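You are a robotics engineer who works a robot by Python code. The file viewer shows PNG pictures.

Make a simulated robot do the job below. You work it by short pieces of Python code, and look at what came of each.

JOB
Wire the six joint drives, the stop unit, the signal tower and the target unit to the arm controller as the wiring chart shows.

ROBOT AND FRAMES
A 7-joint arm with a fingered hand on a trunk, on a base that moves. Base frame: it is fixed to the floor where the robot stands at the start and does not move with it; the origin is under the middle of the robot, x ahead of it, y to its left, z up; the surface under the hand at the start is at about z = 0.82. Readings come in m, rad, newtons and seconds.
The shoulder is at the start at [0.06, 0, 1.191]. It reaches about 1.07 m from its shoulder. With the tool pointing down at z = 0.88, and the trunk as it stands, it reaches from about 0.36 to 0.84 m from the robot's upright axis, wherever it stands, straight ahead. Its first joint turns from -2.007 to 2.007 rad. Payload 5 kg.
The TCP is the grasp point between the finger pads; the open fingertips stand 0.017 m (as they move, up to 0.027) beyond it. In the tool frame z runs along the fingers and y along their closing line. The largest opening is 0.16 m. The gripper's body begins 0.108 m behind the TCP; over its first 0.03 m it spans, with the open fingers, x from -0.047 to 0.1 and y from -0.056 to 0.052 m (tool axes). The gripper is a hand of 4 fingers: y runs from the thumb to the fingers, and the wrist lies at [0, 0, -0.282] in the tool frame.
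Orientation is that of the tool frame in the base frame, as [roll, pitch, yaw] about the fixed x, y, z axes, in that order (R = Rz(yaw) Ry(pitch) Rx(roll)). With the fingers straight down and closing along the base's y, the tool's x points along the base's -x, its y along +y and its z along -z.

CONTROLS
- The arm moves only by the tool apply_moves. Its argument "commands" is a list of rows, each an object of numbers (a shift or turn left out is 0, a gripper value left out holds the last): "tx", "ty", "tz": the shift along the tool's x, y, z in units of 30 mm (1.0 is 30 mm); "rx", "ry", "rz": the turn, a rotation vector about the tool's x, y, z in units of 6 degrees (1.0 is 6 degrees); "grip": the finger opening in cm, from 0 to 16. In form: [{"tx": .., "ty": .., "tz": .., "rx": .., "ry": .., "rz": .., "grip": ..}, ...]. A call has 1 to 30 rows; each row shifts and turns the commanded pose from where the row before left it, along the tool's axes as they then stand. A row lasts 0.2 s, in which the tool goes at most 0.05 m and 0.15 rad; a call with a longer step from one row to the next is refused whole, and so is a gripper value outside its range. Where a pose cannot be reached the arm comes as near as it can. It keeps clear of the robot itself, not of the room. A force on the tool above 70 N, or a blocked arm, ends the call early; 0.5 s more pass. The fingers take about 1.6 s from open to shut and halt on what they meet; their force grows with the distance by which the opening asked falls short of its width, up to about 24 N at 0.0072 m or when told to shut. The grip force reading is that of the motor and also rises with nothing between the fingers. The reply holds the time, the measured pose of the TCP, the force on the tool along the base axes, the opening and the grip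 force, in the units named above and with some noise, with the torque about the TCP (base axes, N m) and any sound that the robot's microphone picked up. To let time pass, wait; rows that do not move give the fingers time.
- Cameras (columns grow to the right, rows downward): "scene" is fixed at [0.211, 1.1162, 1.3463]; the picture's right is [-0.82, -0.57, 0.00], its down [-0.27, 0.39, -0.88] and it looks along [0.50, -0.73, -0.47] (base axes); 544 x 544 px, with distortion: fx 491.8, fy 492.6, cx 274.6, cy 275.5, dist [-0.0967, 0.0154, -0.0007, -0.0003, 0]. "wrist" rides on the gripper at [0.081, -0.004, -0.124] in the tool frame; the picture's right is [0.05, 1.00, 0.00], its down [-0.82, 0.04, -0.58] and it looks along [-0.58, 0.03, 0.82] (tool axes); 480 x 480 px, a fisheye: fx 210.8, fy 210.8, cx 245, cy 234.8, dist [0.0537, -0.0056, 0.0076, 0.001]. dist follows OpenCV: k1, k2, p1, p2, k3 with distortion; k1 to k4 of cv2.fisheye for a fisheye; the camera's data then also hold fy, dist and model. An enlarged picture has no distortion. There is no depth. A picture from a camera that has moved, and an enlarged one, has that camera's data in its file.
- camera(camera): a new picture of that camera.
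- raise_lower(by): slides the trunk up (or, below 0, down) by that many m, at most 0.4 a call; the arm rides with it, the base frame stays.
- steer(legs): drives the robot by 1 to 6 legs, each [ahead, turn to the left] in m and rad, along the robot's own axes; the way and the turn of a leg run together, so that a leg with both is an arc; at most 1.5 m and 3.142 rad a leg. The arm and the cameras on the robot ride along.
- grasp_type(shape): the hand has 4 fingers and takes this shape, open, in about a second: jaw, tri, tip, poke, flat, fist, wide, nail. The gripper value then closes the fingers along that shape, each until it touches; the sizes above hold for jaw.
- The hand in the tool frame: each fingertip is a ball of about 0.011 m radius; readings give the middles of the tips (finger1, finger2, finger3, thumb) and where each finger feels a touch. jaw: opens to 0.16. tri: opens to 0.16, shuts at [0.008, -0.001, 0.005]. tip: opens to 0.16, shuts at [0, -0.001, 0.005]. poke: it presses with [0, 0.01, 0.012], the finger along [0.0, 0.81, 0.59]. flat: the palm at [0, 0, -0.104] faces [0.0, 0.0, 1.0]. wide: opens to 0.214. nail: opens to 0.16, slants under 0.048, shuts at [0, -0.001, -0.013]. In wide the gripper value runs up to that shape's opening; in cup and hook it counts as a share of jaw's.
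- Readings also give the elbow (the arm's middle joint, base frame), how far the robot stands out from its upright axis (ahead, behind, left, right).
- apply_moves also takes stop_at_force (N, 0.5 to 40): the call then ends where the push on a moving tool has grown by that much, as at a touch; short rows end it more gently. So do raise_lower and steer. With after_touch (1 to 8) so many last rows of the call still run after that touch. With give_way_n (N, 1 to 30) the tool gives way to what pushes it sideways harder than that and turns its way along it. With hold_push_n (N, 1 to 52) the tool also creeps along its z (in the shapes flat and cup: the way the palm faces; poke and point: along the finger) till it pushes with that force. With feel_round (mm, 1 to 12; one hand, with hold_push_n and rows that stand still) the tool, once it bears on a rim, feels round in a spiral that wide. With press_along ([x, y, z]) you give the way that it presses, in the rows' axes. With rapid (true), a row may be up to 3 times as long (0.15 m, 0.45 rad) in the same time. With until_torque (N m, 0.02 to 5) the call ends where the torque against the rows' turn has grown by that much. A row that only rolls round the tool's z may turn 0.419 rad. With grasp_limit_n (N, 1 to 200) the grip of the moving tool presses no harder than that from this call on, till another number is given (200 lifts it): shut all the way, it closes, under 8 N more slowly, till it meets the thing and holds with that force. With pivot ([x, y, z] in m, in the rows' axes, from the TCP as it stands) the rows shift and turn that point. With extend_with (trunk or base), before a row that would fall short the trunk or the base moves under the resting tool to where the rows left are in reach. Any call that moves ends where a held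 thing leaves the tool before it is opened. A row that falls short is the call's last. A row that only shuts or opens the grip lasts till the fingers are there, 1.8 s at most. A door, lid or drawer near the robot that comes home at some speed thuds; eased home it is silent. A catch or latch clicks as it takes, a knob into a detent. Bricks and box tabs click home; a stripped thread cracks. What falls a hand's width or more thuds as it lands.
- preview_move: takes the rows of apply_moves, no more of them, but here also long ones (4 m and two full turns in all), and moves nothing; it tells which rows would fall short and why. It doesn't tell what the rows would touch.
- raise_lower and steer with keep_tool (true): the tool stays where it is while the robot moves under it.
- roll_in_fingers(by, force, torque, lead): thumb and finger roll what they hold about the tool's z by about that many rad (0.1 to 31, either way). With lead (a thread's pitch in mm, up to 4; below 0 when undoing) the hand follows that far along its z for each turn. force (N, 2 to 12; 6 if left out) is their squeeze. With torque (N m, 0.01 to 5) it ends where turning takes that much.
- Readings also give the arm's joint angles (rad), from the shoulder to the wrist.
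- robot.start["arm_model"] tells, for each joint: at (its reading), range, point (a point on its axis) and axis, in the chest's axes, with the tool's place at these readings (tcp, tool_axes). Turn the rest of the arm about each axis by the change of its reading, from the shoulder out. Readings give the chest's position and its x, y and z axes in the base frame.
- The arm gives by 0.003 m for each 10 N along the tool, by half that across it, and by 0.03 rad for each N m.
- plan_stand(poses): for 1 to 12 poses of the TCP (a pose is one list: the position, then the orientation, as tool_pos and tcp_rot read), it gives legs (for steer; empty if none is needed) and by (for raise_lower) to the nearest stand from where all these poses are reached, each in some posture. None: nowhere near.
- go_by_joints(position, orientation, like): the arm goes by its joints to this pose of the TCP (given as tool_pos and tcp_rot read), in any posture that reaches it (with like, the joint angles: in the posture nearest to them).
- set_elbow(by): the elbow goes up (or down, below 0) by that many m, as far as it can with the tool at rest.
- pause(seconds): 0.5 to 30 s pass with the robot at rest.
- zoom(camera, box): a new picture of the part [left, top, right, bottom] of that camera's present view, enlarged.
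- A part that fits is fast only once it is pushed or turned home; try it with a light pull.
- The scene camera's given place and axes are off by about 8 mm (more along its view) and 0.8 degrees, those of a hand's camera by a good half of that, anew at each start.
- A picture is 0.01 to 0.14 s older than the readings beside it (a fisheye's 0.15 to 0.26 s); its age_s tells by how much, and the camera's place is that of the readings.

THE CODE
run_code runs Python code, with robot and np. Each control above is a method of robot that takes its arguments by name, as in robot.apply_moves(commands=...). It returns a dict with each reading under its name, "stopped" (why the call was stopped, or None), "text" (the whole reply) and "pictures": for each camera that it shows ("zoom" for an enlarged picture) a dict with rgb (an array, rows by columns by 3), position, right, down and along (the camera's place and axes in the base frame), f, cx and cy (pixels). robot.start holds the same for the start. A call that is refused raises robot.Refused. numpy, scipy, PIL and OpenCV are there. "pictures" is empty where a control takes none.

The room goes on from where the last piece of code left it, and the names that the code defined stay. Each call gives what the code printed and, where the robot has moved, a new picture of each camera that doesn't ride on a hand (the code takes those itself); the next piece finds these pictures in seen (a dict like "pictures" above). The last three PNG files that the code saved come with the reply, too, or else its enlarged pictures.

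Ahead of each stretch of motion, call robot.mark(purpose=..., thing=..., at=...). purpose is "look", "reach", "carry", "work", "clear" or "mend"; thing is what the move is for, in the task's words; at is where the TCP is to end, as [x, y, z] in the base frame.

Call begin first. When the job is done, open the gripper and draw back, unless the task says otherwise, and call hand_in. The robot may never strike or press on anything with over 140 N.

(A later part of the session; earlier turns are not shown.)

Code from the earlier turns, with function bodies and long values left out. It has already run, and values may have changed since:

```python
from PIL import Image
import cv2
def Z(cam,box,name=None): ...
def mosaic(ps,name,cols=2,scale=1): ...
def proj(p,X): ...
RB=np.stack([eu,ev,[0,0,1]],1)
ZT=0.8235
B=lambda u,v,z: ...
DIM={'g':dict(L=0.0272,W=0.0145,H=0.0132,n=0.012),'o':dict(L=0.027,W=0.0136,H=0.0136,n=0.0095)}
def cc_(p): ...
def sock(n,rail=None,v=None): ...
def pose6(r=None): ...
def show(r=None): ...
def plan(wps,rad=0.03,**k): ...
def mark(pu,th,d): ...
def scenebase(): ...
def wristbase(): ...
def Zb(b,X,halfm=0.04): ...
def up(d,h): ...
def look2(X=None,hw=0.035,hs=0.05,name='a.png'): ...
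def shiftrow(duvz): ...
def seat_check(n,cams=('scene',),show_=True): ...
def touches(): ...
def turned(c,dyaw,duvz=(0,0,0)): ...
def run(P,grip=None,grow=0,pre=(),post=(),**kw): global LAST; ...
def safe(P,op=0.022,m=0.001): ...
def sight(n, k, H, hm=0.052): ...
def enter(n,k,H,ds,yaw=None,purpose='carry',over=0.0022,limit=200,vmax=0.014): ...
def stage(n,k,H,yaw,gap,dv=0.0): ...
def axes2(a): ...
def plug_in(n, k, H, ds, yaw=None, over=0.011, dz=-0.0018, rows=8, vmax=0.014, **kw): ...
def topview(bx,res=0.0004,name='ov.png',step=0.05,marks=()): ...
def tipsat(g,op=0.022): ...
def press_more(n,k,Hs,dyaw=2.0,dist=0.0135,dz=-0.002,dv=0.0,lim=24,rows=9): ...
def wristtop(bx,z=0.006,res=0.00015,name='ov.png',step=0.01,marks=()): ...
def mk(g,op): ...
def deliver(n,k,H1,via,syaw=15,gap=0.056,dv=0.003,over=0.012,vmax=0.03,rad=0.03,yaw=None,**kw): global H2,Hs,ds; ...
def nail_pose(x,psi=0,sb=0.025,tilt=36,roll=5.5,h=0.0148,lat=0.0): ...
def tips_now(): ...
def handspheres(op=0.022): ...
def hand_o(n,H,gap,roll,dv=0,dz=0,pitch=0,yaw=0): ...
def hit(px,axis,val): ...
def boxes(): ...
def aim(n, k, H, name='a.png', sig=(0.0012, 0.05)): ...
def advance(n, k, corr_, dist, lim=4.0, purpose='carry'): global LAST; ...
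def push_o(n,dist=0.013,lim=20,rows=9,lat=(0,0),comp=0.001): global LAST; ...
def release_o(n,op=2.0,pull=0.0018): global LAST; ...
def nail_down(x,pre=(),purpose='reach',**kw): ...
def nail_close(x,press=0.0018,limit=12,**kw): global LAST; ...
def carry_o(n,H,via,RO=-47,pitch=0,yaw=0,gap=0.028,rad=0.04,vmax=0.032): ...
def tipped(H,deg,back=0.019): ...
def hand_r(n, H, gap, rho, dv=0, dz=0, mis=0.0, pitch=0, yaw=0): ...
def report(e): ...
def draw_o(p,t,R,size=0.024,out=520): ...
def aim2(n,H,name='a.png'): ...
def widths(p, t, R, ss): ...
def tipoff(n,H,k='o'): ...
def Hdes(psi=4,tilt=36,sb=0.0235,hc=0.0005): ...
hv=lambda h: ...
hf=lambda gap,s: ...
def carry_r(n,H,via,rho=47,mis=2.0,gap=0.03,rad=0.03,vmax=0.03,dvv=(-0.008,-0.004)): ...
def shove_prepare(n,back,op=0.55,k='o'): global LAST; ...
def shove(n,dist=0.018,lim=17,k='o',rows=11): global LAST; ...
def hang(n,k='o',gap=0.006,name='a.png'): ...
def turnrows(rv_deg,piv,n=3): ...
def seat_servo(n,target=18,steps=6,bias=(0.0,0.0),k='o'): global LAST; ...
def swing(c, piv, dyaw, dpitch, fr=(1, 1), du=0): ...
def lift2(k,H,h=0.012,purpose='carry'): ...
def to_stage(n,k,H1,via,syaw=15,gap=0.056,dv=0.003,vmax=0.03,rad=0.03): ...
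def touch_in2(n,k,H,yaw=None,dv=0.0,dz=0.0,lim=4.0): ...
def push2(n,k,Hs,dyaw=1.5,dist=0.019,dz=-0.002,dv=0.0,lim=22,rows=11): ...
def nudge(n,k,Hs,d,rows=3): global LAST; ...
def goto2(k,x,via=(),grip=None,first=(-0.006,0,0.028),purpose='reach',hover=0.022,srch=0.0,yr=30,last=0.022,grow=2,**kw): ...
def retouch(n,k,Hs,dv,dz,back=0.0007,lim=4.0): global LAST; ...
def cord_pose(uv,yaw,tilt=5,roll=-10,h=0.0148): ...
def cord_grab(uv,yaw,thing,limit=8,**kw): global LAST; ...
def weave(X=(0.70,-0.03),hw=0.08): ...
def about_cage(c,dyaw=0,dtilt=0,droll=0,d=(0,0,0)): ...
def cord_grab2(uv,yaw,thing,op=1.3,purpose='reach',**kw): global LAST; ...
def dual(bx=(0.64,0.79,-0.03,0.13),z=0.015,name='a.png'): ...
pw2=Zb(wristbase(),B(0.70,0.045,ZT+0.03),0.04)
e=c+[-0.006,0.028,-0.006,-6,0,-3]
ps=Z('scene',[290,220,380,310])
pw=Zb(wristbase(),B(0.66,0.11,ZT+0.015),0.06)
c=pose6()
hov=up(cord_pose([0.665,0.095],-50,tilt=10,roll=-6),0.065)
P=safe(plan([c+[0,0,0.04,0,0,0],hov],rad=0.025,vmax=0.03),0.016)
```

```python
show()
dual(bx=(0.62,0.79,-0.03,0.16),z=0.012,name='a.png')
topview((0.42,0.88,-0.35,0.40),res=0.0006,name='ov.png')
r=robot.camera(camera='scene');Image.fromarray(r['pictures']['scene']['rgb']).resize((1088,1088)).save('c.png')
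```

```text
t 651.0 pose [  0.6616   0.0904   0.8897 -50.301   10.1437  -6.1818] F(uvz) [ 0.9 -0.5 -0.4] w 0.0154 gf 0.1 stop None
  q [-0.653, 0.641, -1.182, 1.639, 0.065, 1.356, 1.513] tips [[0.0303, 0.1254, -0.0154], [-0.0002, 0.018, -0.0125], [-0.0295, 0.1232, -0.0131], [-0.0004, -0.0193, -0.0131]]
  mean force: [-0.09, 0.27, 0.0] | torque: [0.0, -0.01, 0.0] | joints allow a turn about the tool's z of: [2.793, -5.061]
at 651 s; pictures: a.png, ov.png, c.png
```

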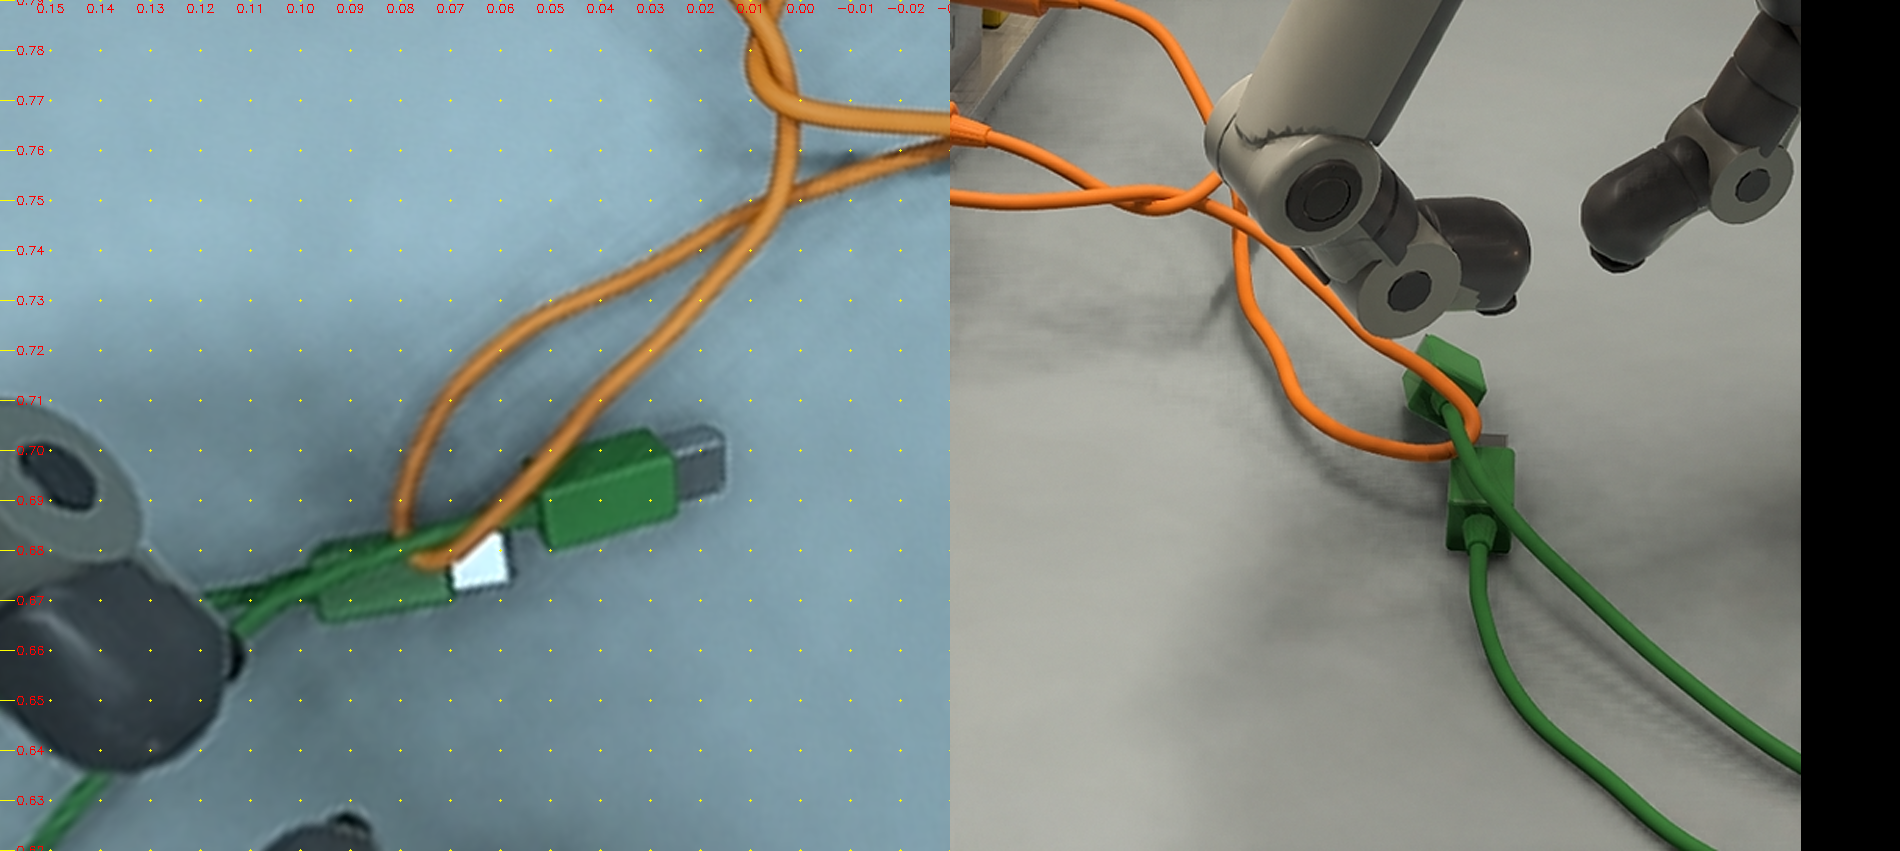

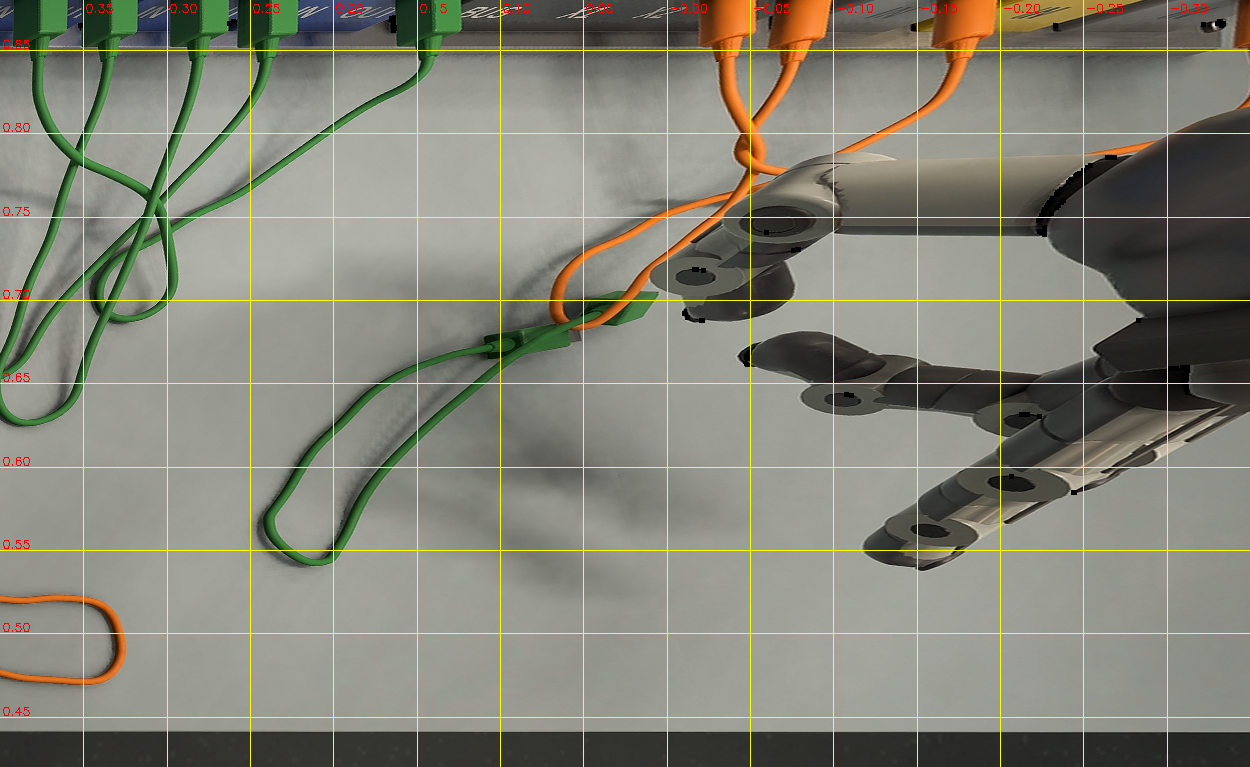

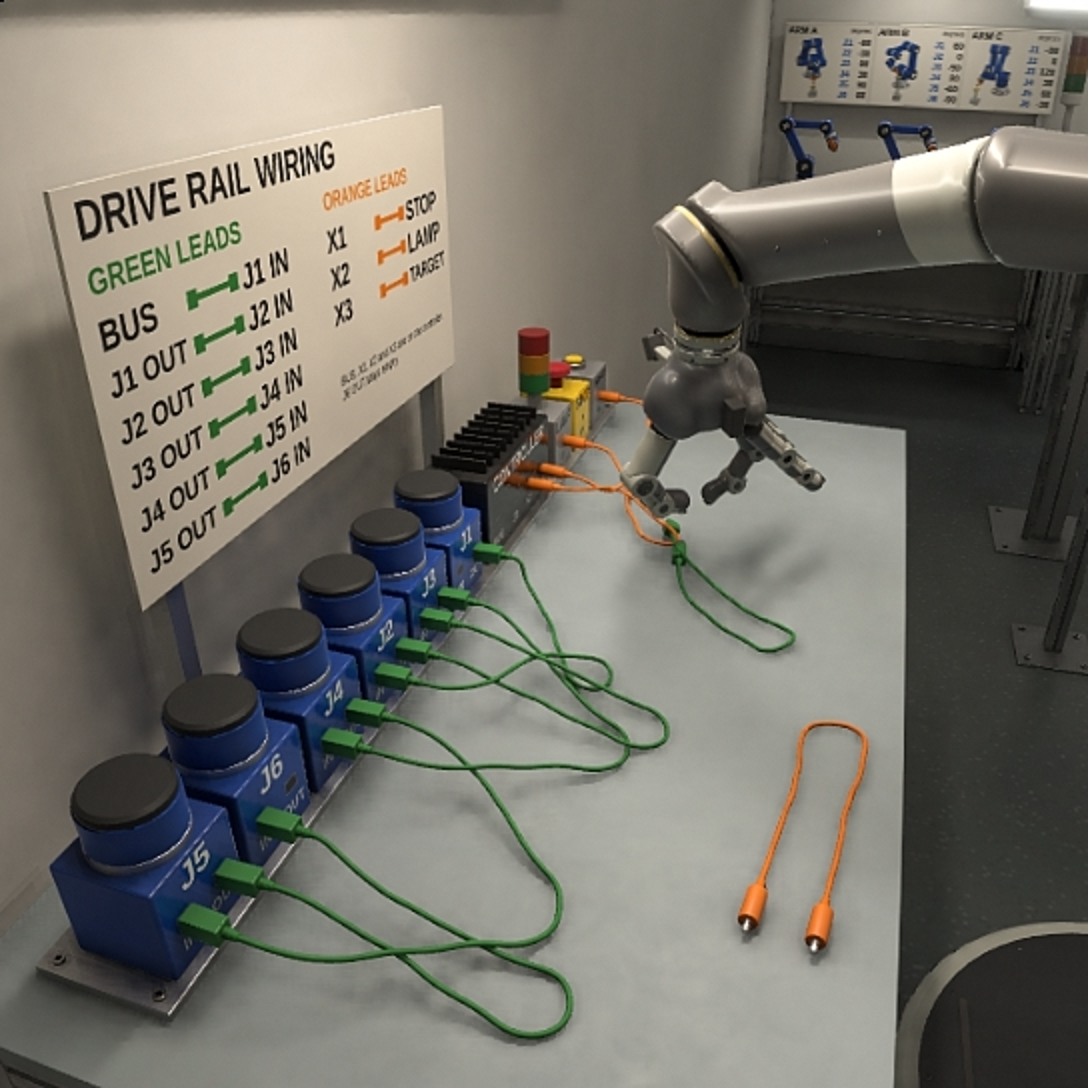

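```python
X=B(0.70,0.05,ZT+0.015)
pw=Zb(wristbase(),X,0.065);ps=Zb(scenebase(),X,0.055)
print(pw['rgb'].shape,ps['rgb'].shape,pw['position']@RB,ps['position']@RB)
def gridpx(im,s=100):
    im=im.copy()
    for x in range(0,im.shape[1],s):
        cv2.putText(im,str(x),(x+2,12),0,0.4,(255,0,0),1)
        for y in range(0,im.shape[0],s): cv2.circle(im,(x,y),2,(255,0,0),-1)
    for y in range(0,im.shape[0],s): cv2.putText(im,str(y),(2,y+12),0,0.4,(255,0,0),1)
    return im
def omask(im):
    h=cv2.cvtColor(im,cv2.COLOR_RGB2HSV);return ((h[...,0]<25)&(h[...,1]>110)&(h[...,2]>90)).astype(np.uint8)
def gmask(im):
    h=cv2.cvtColor(im,cv2.COLOR_RGB2HSV);return ((h[...,0]>45)&(h[...,0]<85)&(h[...,1]>100)).astype(np.uint8)
# voxel carve
us=np.arange(0.64,0.78,0.001);vs=np.arange(-0.01,0.13,0.001);zs=np.arange(0.001,0.05,0.001)
G=np.stack(np.meshgrid(us,vs,zs,indexing='ij'),-1).reshape(-1,3)
W=(G+[0,0,ZT])@RB.T
def samp(p,M,W):
    q=proj(p,W);ok=(q[:,0]>=0)&(q[:,0]<M.shape[1]-1)&(q[:,1]>=0)&(q[:,1]<M.shape[0]-1)
    o=np.zeros(len(W),M.dtype);o[ok]=M[q[ok,1].round().astype(int),q[ok,0].round().astype(int)];return o
psc=cc_(ps) 
dw=cv2.distanceTransform(omask(pw['rgb']),cv2.DIST_L2,3);ds=cv2.distanceTransform(omask(ps['rgb']),cv2.DIST_L2,3)
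a=samp(pw,dw,W);b=samp(psc,ds,W);ok=(a>0.55*np.percentile(dw[dw>0],95))&(b>0.45*np.percentile(ds[ds>0],90))
import matplotlib;matplotlib.use('Agg')
```

```text
(480, 480, 3) (544, 544, 3) [0.7129 0.0578 1.0248] [0.522  1.0089 1.3463]
Traceback (most recent call last):
  File "code242", line 25, in <module>
    import matplotlib;matplotlib.use('Agg')
    ^^^^^^^^^^^^^^^^^
ModuleNotFoundError: No module named 'matplotlib'
at 651 s; pictures: 2166_zoom.png, 2168_zoom.png
```

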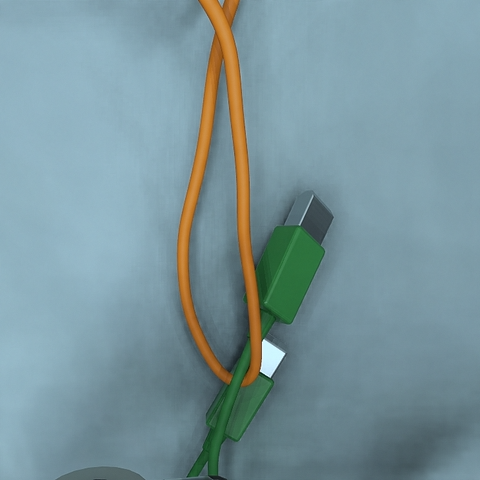

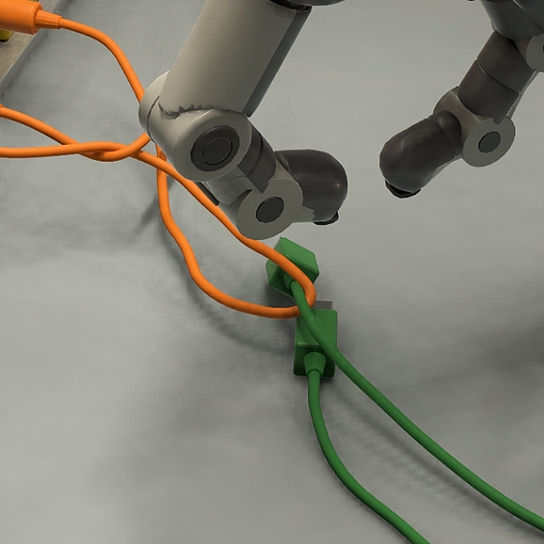

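```python
Q=G[ok]
from scipy import ndimage as ni
V=ok.reshape(len(us),len(vs),len(zs))
for i in range(30,125,5):
    L,n=ni.label(V[i],np.ones((3,3)))
    print('u=%.3f'%us[i],[ (round(float(vs[0]+c[0]*0.001),4),round(float(zs[0]+c[1]*0.001),4),int((L==j+1).sum())) for j,c in enumerate(ni.center_of_mass(V[i],L,range(1,n+1)))])
print(DIM)
```

```text
u=0.670 []
u=0.675 []
u=0.680 [(0.0722, 0.0198, 13)]
u=0.685 [(0.0636, 0.0208, 5)]
u=0.690 [(0.056, 0.003, 1), (0.058, 0.004, 1), (0.0587, 0.0217, 7), (0.077, 0.0335, 2), (0.0795, 0.014, 2)]
u=0.695 [(0.054, 0.0223, 9), (0.076, 0.0355, 2), (0.078, 0.0135, 2)]
u=0.700 [(0.05, 0.0222, 6), (0.074, 0.0375, 2), (0.076, 0.0125, 2)]
u=0.705 [(0.046, 0.0225, 4), (0.0735, 0.0115, 4)]
u=0.710 [(0.0415, 0.0215, 2), (0.069, 0.039, 1), (0.0705, 0.011, 4)]
u=0.715 [(0.037, 0.021, 1), (0.0643, 0.0407, 3), (0.066, 0.01, 5)]
u=0.720 [(0.0305, 0.0215, 2), (0.059, 0.0418, 6), (0.0607, 0.0092, 6)]
u=0.725 [(0.0258, 0.023, 4), (0.051, 0.0405, 6), (0.054, 0.0087, 9)]
u=0.730 [(0.0219, 0.0246, 7), (0.0405, 0.0377, 8), (0.0442, 0.0078, 21)]
u=0.735 [(0.0173, 0.0264, 9), (0.0307, 0.036, 9), (0.0325, 0.0071, 21)]
u=0.740 [(0.0129, 0.0276, 7), (0.022, 0.0333, 3), (0.0235, 0.0085, 14)]
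u=0.745 [(0.0063, 0.0019, 8), (0.0115, 0.03, 6), (0.015, 0.0085, 12)]
u=0.750 [(0.0041, 0.007, 24), (0.009, 0.0315, 8)]
u=0.755 []
u=0.760 []
{'g': {'L': np.float64(0.02747459229196574), 'W': np.float64(0.014667127612587184), 'H': np.float64(0.013909702367157004), 'n': 0.0124}, 'o': {'L': np.float64(0.026918467811505614), 'W': np.float64(0.014036478221976005), 'H': np.float64(0.014036478221976005), 'n': 0.0095}}
at 651 s; pictures: none, as the robot has not moved
```

```python
g=cord_pose((0.7215,0.029),-43,tilt=10,roll=-6,h=0.029)
P=safe(plan([up(g,0.028),g],vmax=0.014,wmax=0.1,ease=1,rad=0.02),0.015)
mark('mend','orange X2 cord, to lift it off the green BUS lead',g);run(P,grip=1.5,post=[{'tx':0}]);show();print(tips_now())
look2(X=B(0.715,0.035,ZT+0.02),hw=0.05,hs=0.05,name='b.png')
```

```text
rows 10 {'table': 0.0159}
t 653.4 pose [  0.721    0.0248   0.8366 -43.2229  10.2035  -6.2935] F(uvz) [-1.  -0.3  0.8] w 0.0154 gf 0.2 stop None
  q [-0.36, 0.787, -1.009, 1.464, 0.183, 1.295, 1.326] tips [[0.0303, 0.1254, -0.0154], [-0.0002, 0.018, -0.0125], [-0.0295, 0.1232, -0.0131], [-0.0004, -0.0193, -0.0131]]
  torque: [0.0, 0.0, -0.03] | joints allow a turn about the tool's z of: [2.793, -4.887]
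[[ 0.6569 -0.0829  0.0513]
 [ 0.7079  0.0144  0.0314]
 [ 0.6148 -0.0423  0.0383]
 [ 0.7331  0.0417  0.0278]]
at 654 s; pictures: scene, b.png
```

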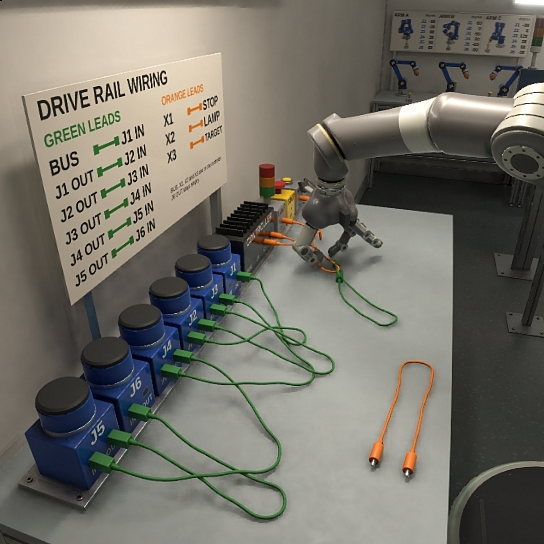

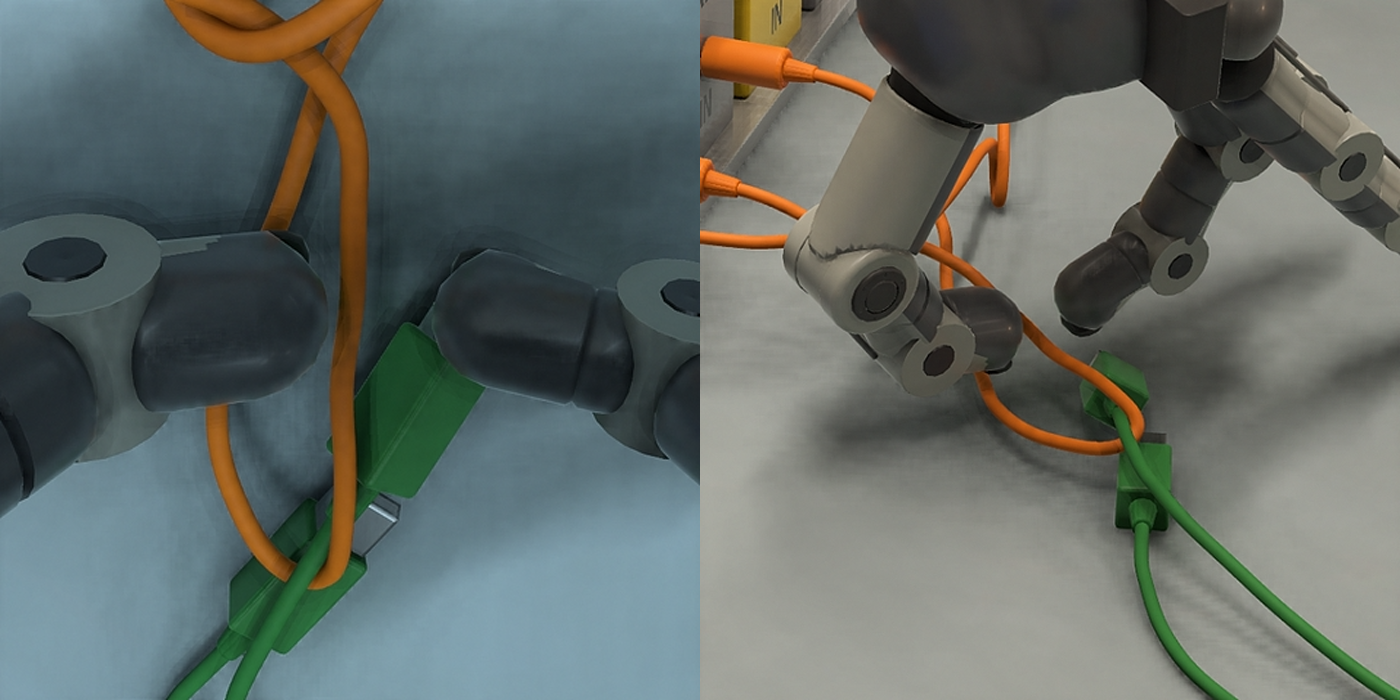

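```python
c=pose6()
e1=c+np.r_[0,0,0.014,0,0,0];e2=c+np.r_[-0.012,-0.013,0.017,0,0,0]
mark('mend','orange X2 cord, to lift it off the green BUS lead',e2)
P=safe(plan([e1,e2],vmax=0.007,ease=1,rad=0.006),0.0)
run(P,pre=[{'grip':0}],post=[{'tx':0}],grasp_limit_n=6);show();print(tips_now())
look2(X=B(0.70,0.04,ZT+0.02),hw=0.055,hs=0.05,name='b.png')
```

```text
rows 6 {'table': 0.0093}
t 656.1 pose [  0.7102   0.0131   0.8534 -43.1083  10.2035  -6.2935] F(uvz) [3.2 0.1 0.1] w 0.0001 gf 6.4 stop None
  q [-0.353, 0.754, -1.023, 1.475, 0.159, 1.311, 1.302] tips [[0.0306, 0.0962, 0.0042], [-0.0001, 0.0071, -0.01], [-0.03, 0.1039, 0.0012], [0.0001, -0.0127, -0.0128]]
  torque: [0.03, 0.03, 0.01] | joints allow a turn about the tool's z of: [2.967, -4.887]
[[ 0.6674 -0.0777  0.0458]
 [ 0.7047  0.01    0.0445]
 [ 0.6177 -0.0427  0.0389]
 [ 0.7181  0.0248  0.0451]]
at 656 s; pictures: scene, b.png
```

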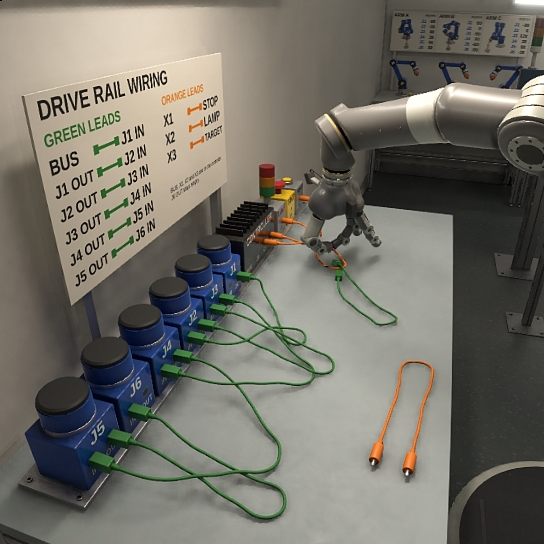

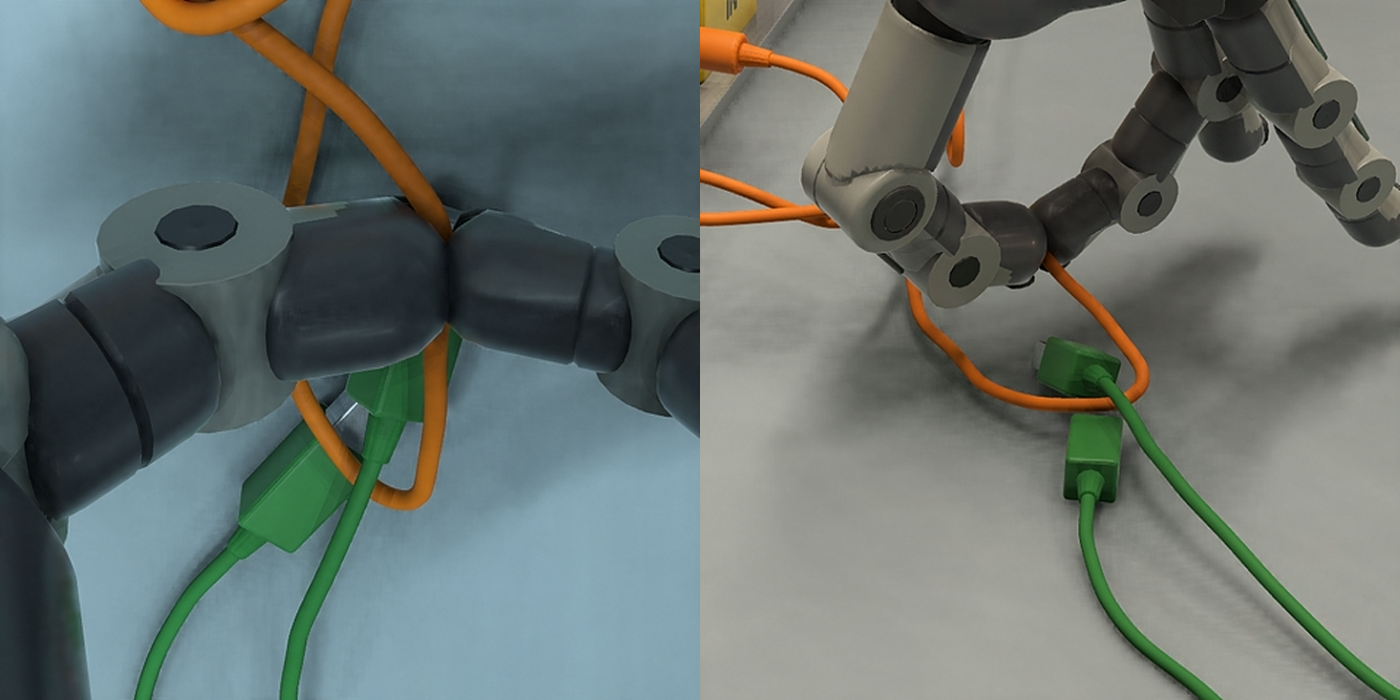

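```python
c=pose6()
e1=c+np.r_[-0.011,-0.014,0,0,0,0];e2=c+np.r_[-0.012,-0.016,-0.019,0,0,0]
mark('mend','orange X2 cord, to lay it beside the green plug',e2)
P=safe(plan([e1,e2],vmax=0.008,ease=1,rad=0.008),0.0)
run(P,post=[{'tx':0}]);show();print(tips_now())
look2(X=B(0.69,0.04,ZT+0.015),hw=0.06,hs=0.05,name='b.png')
```

```text
rows 6 {'table': 0.0041}
t 657.8 pose [  0.7047   0.0005   0.8364 -42.7871  10.2567  -6.0668] F(uvz) [13.1  3.8  3.1] w 0.0001 gf 5.7 stop None
  q [-0.332, 0.757, -1.007, 1.515, 0.194, 1.251, 1.281] tips [[0.0299, 0.0949, 0.0052], [0.0002, 0.0062, -0.0114], [-0.0298, 0.1052, 0.0012], [-0.0004, -0.0148, -0.0117]]
  torque: [-0.06, 0.03, 0.01] | joints allow a turn about the tool's z of: [2.967, -4.887]
[[ 0.6629 -0.0894  0.0272]
 [ 0.7    -0.0019  0.0288]
 [ 0.6118 -0.057   0.0217]
 [ 0.7137  0.0138  0.0268]]
at 658 s; pictures: scene, b.png
```

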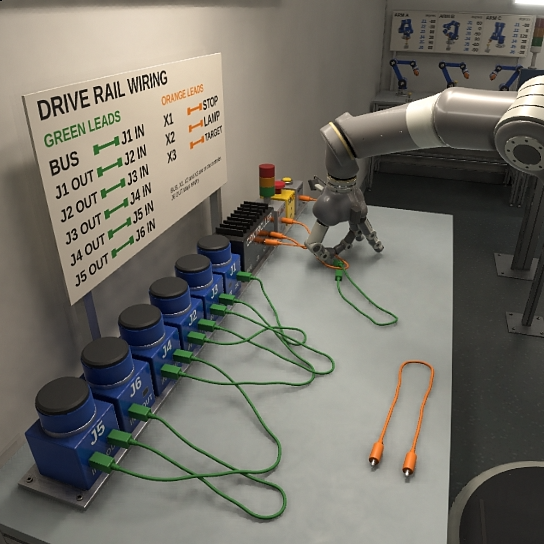

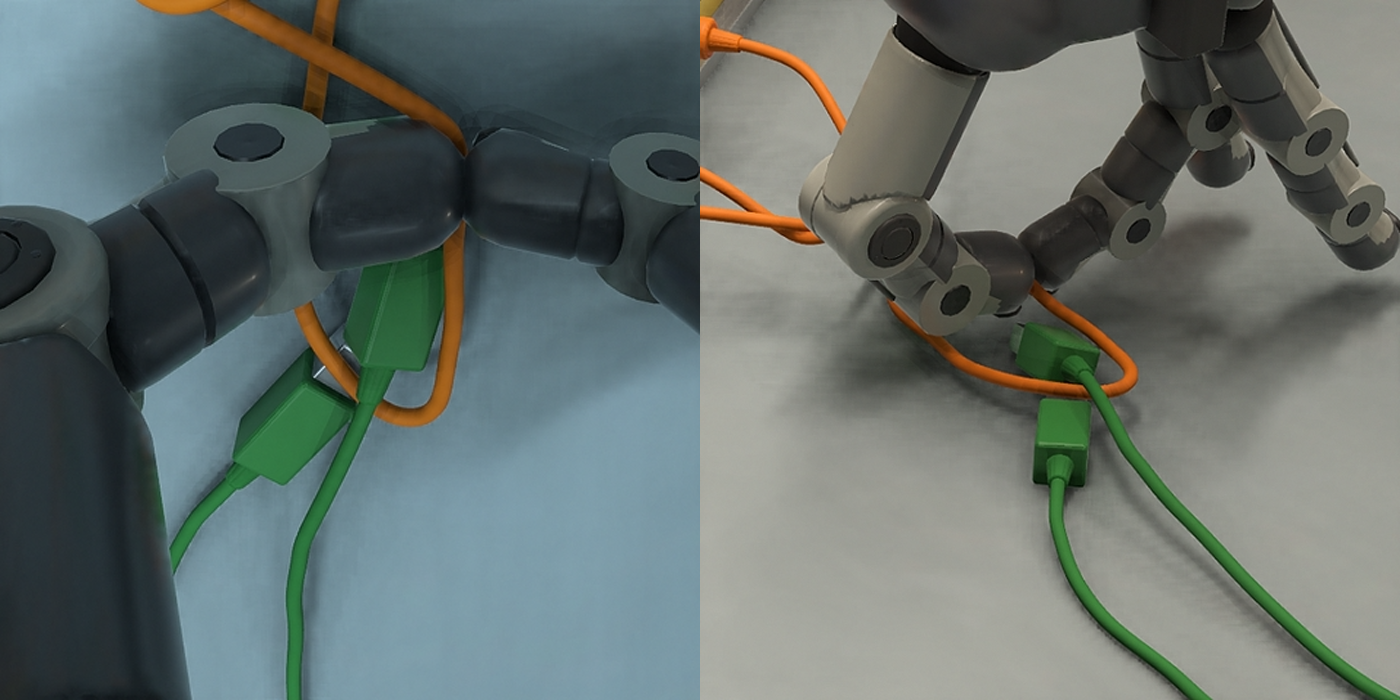

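```python
c=pose6()
mark('mend','orange X2 cord, ease the pull and let go',c+np.r_[0.004,0,0.03,0,0,0])
LAST=robot.apply_moves(commands=[shiftrow([0.004,0.0,-0.002]),{'grip':1.3}]);show()
c=pose6()
hov=c+np.r_[-0.03,0.04,0.05,0,0,0]
P=safe(plan([up(c,0.03),hov],vmax=0.016,ease=1,rad=0.02),0.013)
run(P,post=[{'tx':0}]);show()
dual(bx=(0.62,0.79,-0.03,0.16),z=0.012,name='a.png')
```

```text
t 659.6 pose [  0.7026  -0.0013   0.8326 -43.0777  10.2002  -6.1243] F(uvz) [-0.1  0.2  0.1] w 0.0146 gf 0.0 stop None
  q [-0.326, 0.763, -1.005, 1.517, 0.199, 1.248, 1.283] tips [[0.0302, 0.122, -0.0125], [-0.0004, 0.0179, -0.0126], [-0.0303, 0.1225, -0.0117], [-0.0007, -0.02, -0.0139]]
  torque: [0.03, -0.01, 0.04] | joints allow a turn about the tool's z of: [2.967, -4.887]
rows 6 {'table': 0.0194}
t 661.2 pose [  0.6732   0.0364   0.8828 -43.0531  10.2546  -5.9541] F(uvz) [-0.2 -0.2  0. ] w 0.0126 gf 0.0 stop None
  q [-0.485, 0.637, -1.094, 1.604, 0.093, 1.295, 1.333] tips [[0.0302, 0.122, -0.0125], [-0.0001, 0.017, -0.0106], [-0.0303, 0.1225, -0.0117], [-0.0007, -0.02, -0.0139]]
  torque: [-0.01, 0.0, -0.03] | joints allow a turn about the tool's z of: [2.967, -4.887]
at 661 s; pictures: scene, a.png
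```

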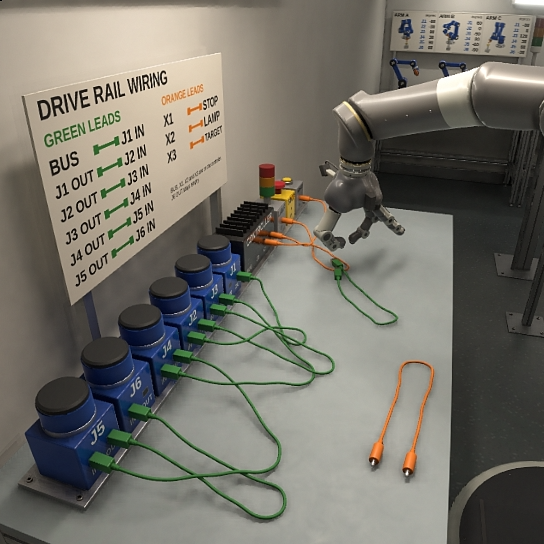

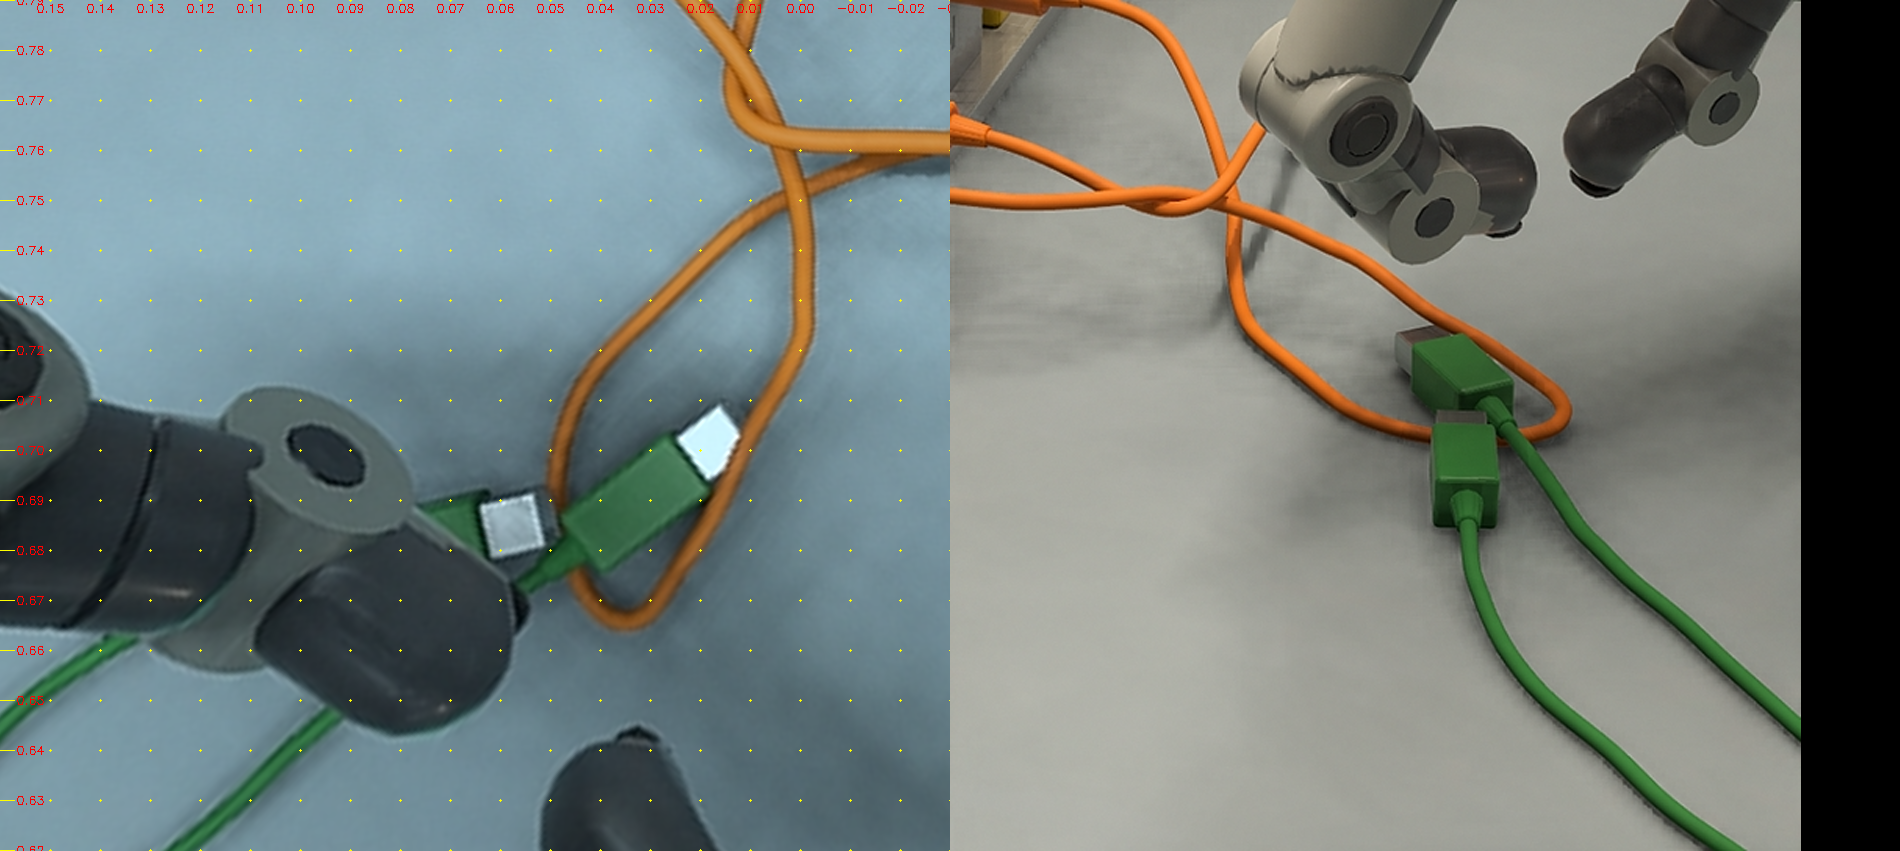

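```python
wristtop((0.55,0.73,0.0,0.26),z=0.0028,res=0.0003,name='a.png',step=0.02)
topview((0.52,0.74,-0.02,0.30),res=0.0003,name='ov.png',step=0.02)
ps=Zb(scenebase(),sock('X3')-RB[:,0]*0.02,0.075);Image.fromarray(ps['rgb']).resize((900,900),Image.BICUBIC).save('c.png')
```

```text
at 661 s; pictures: a.png, ov.png, c.png
```

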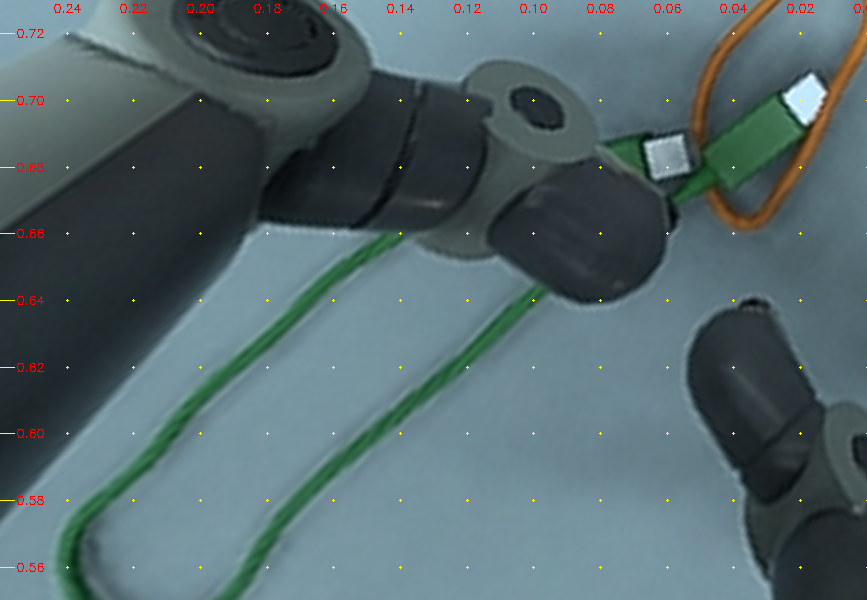

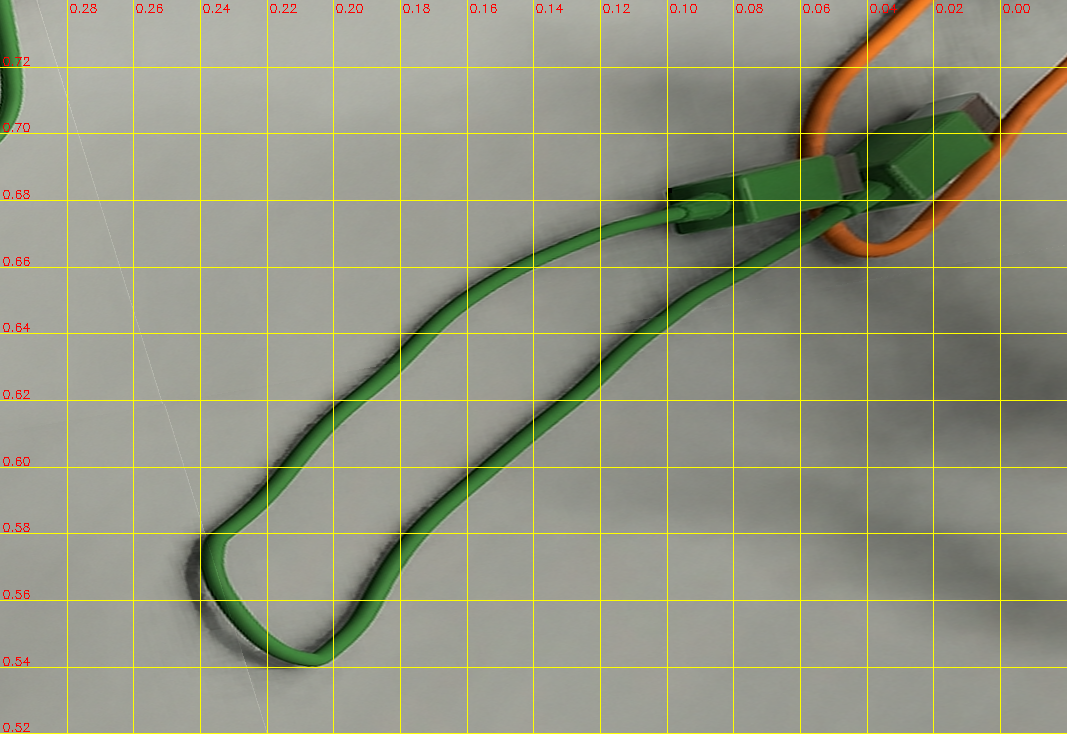

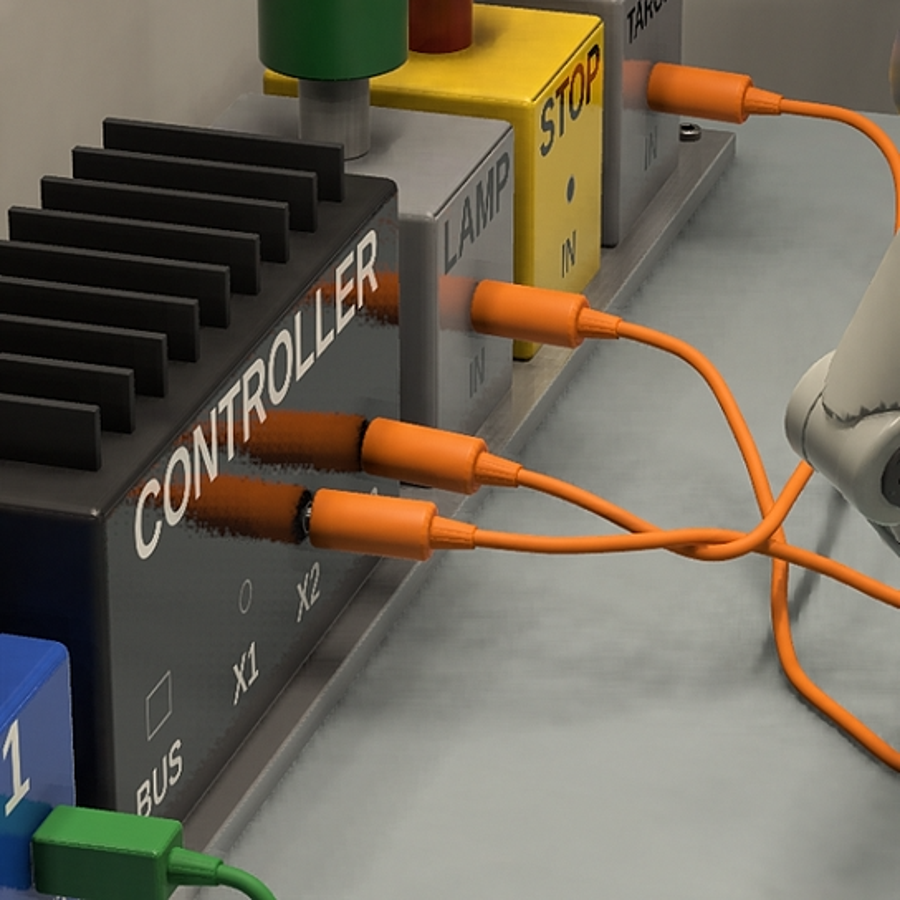

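```python
ims=[seat_check(n) for n in ['X2','X3','LAMP','TGT']]
mosaic(ims,'a.png',cols=4)
zs_=[cv2.resize(Zb(scenebase(),sock(n)-RB[:,0]*0.006,0.018)['rgb'],(700,700),interpolation=cv2.INTER_CUBIC) for n in ['X2','X3']]
mosaic(zs_,'b.png')
```

```text
X2 seat: front [-2.1 -0.   0.3] ang [-1.  -0.7 -1.2] sd 0.33 [90]
X3 seat: front [-0.9  0.2 -0.1] ang [-2.9  3.6 -1. ] sd 0.51 [76]
LAMP seat: front [-0.1  0.   0.1] ang [-3.2  1.4  1. ] sd 0.48 [55]
TGT seat: front [-0.   0.   0.1] ang [-2.2  1.6  0.3] sd 0.44 [65]
at 661 s; pictures: a.png, b.png
```

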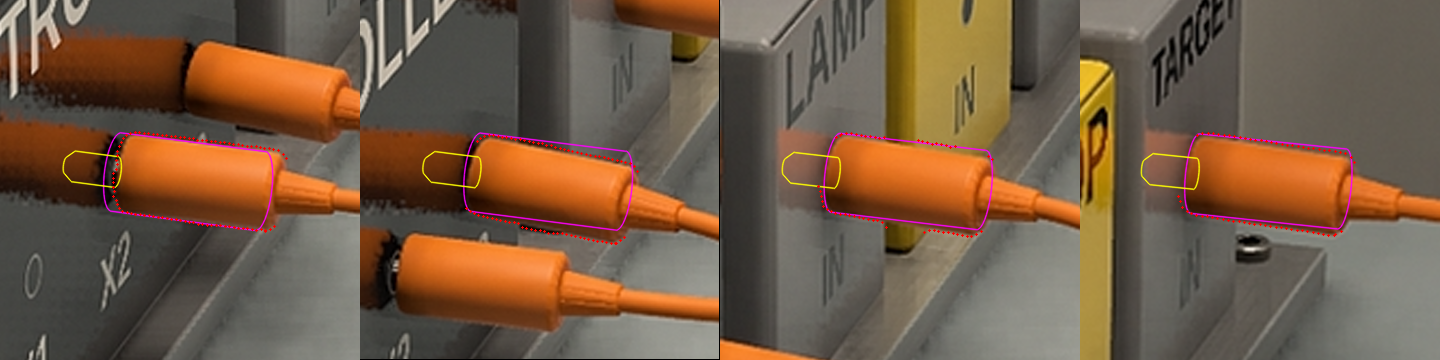

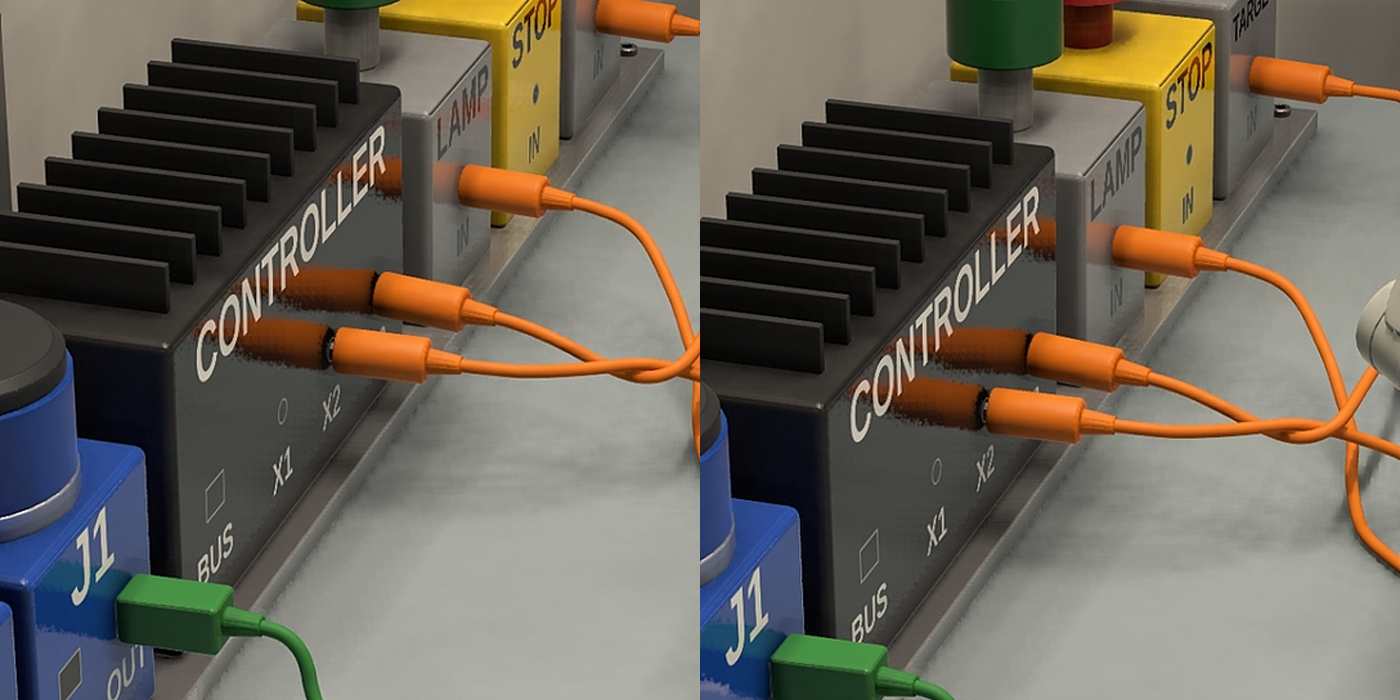

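```python
g=cord_pose((0.642,0.0995),-48,tilt=10,roll=-6)
P=np.r_[safe(plan([up(g,0.04),up(g,0.003)],vmax=0.02,wmax=0.1,ease=1,rad=0.025),0.013),[up(g,h) for h in np.arange(0.0015,-0.0058,-0.0012)]]
mark('mend','green BUS lead cord, to lift its plug out of the orange loop',g);run(P,grip=1.3,stop_at_force=3.0);print('dz %.1f'%((pose6()[2]-g[2])*1e3),touches(),tips_now())
look2(X=B(0.655,0.085,ZT+0.012),hw=0.06,hs=0.05,name='b.png');show()
```

```text
rows 7 {'table': 0.0048}
dz -1.4 [None, None, None, [-0.008, -0.0204, -0.0021]] [[ 0.57   -0.0026  0.0318]
 [ 0.6276  0.0886  0.0142]
 [ 0.5291  0.0406  0.0207]
 [ 0.6536  0.1135  0.0139]]
t 667.2 pose [  0.6407   0.0978   0.8215 -48.1499   9.9635  -5.7901] F(uvz) [-0.1 -0.4  2.6] w 0.0115 gf 0.1 stop stopped in row 14: the force on the tool changed by as much as was asked; the commanded pose now lies on the row's line, as far along as the tool got
  q [-0.667, 0.648, -1.126, 1.806, 0.182, 1.138, 1.527] tips [[0.0302, 0.122, -0.0125], [-0.0001, 0.017, -0.0106], [-0.0303, 0.1225, -0.0117], [-0.0007, -0.0188, -0.0141]]
  torque: [0.07, -0.03, -0.01] | touch: [-, -, -, [-0.008, -0.0204, -0.0021]] | joints allow a turn about the tool's z of: [2.967, -5.236] | stopped in row 14: the force on the tool changed by as much as was asked; the commanded pose now lies on the row's line, as far along as the tool got
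at 667 s; pictures: scene, b.png
```

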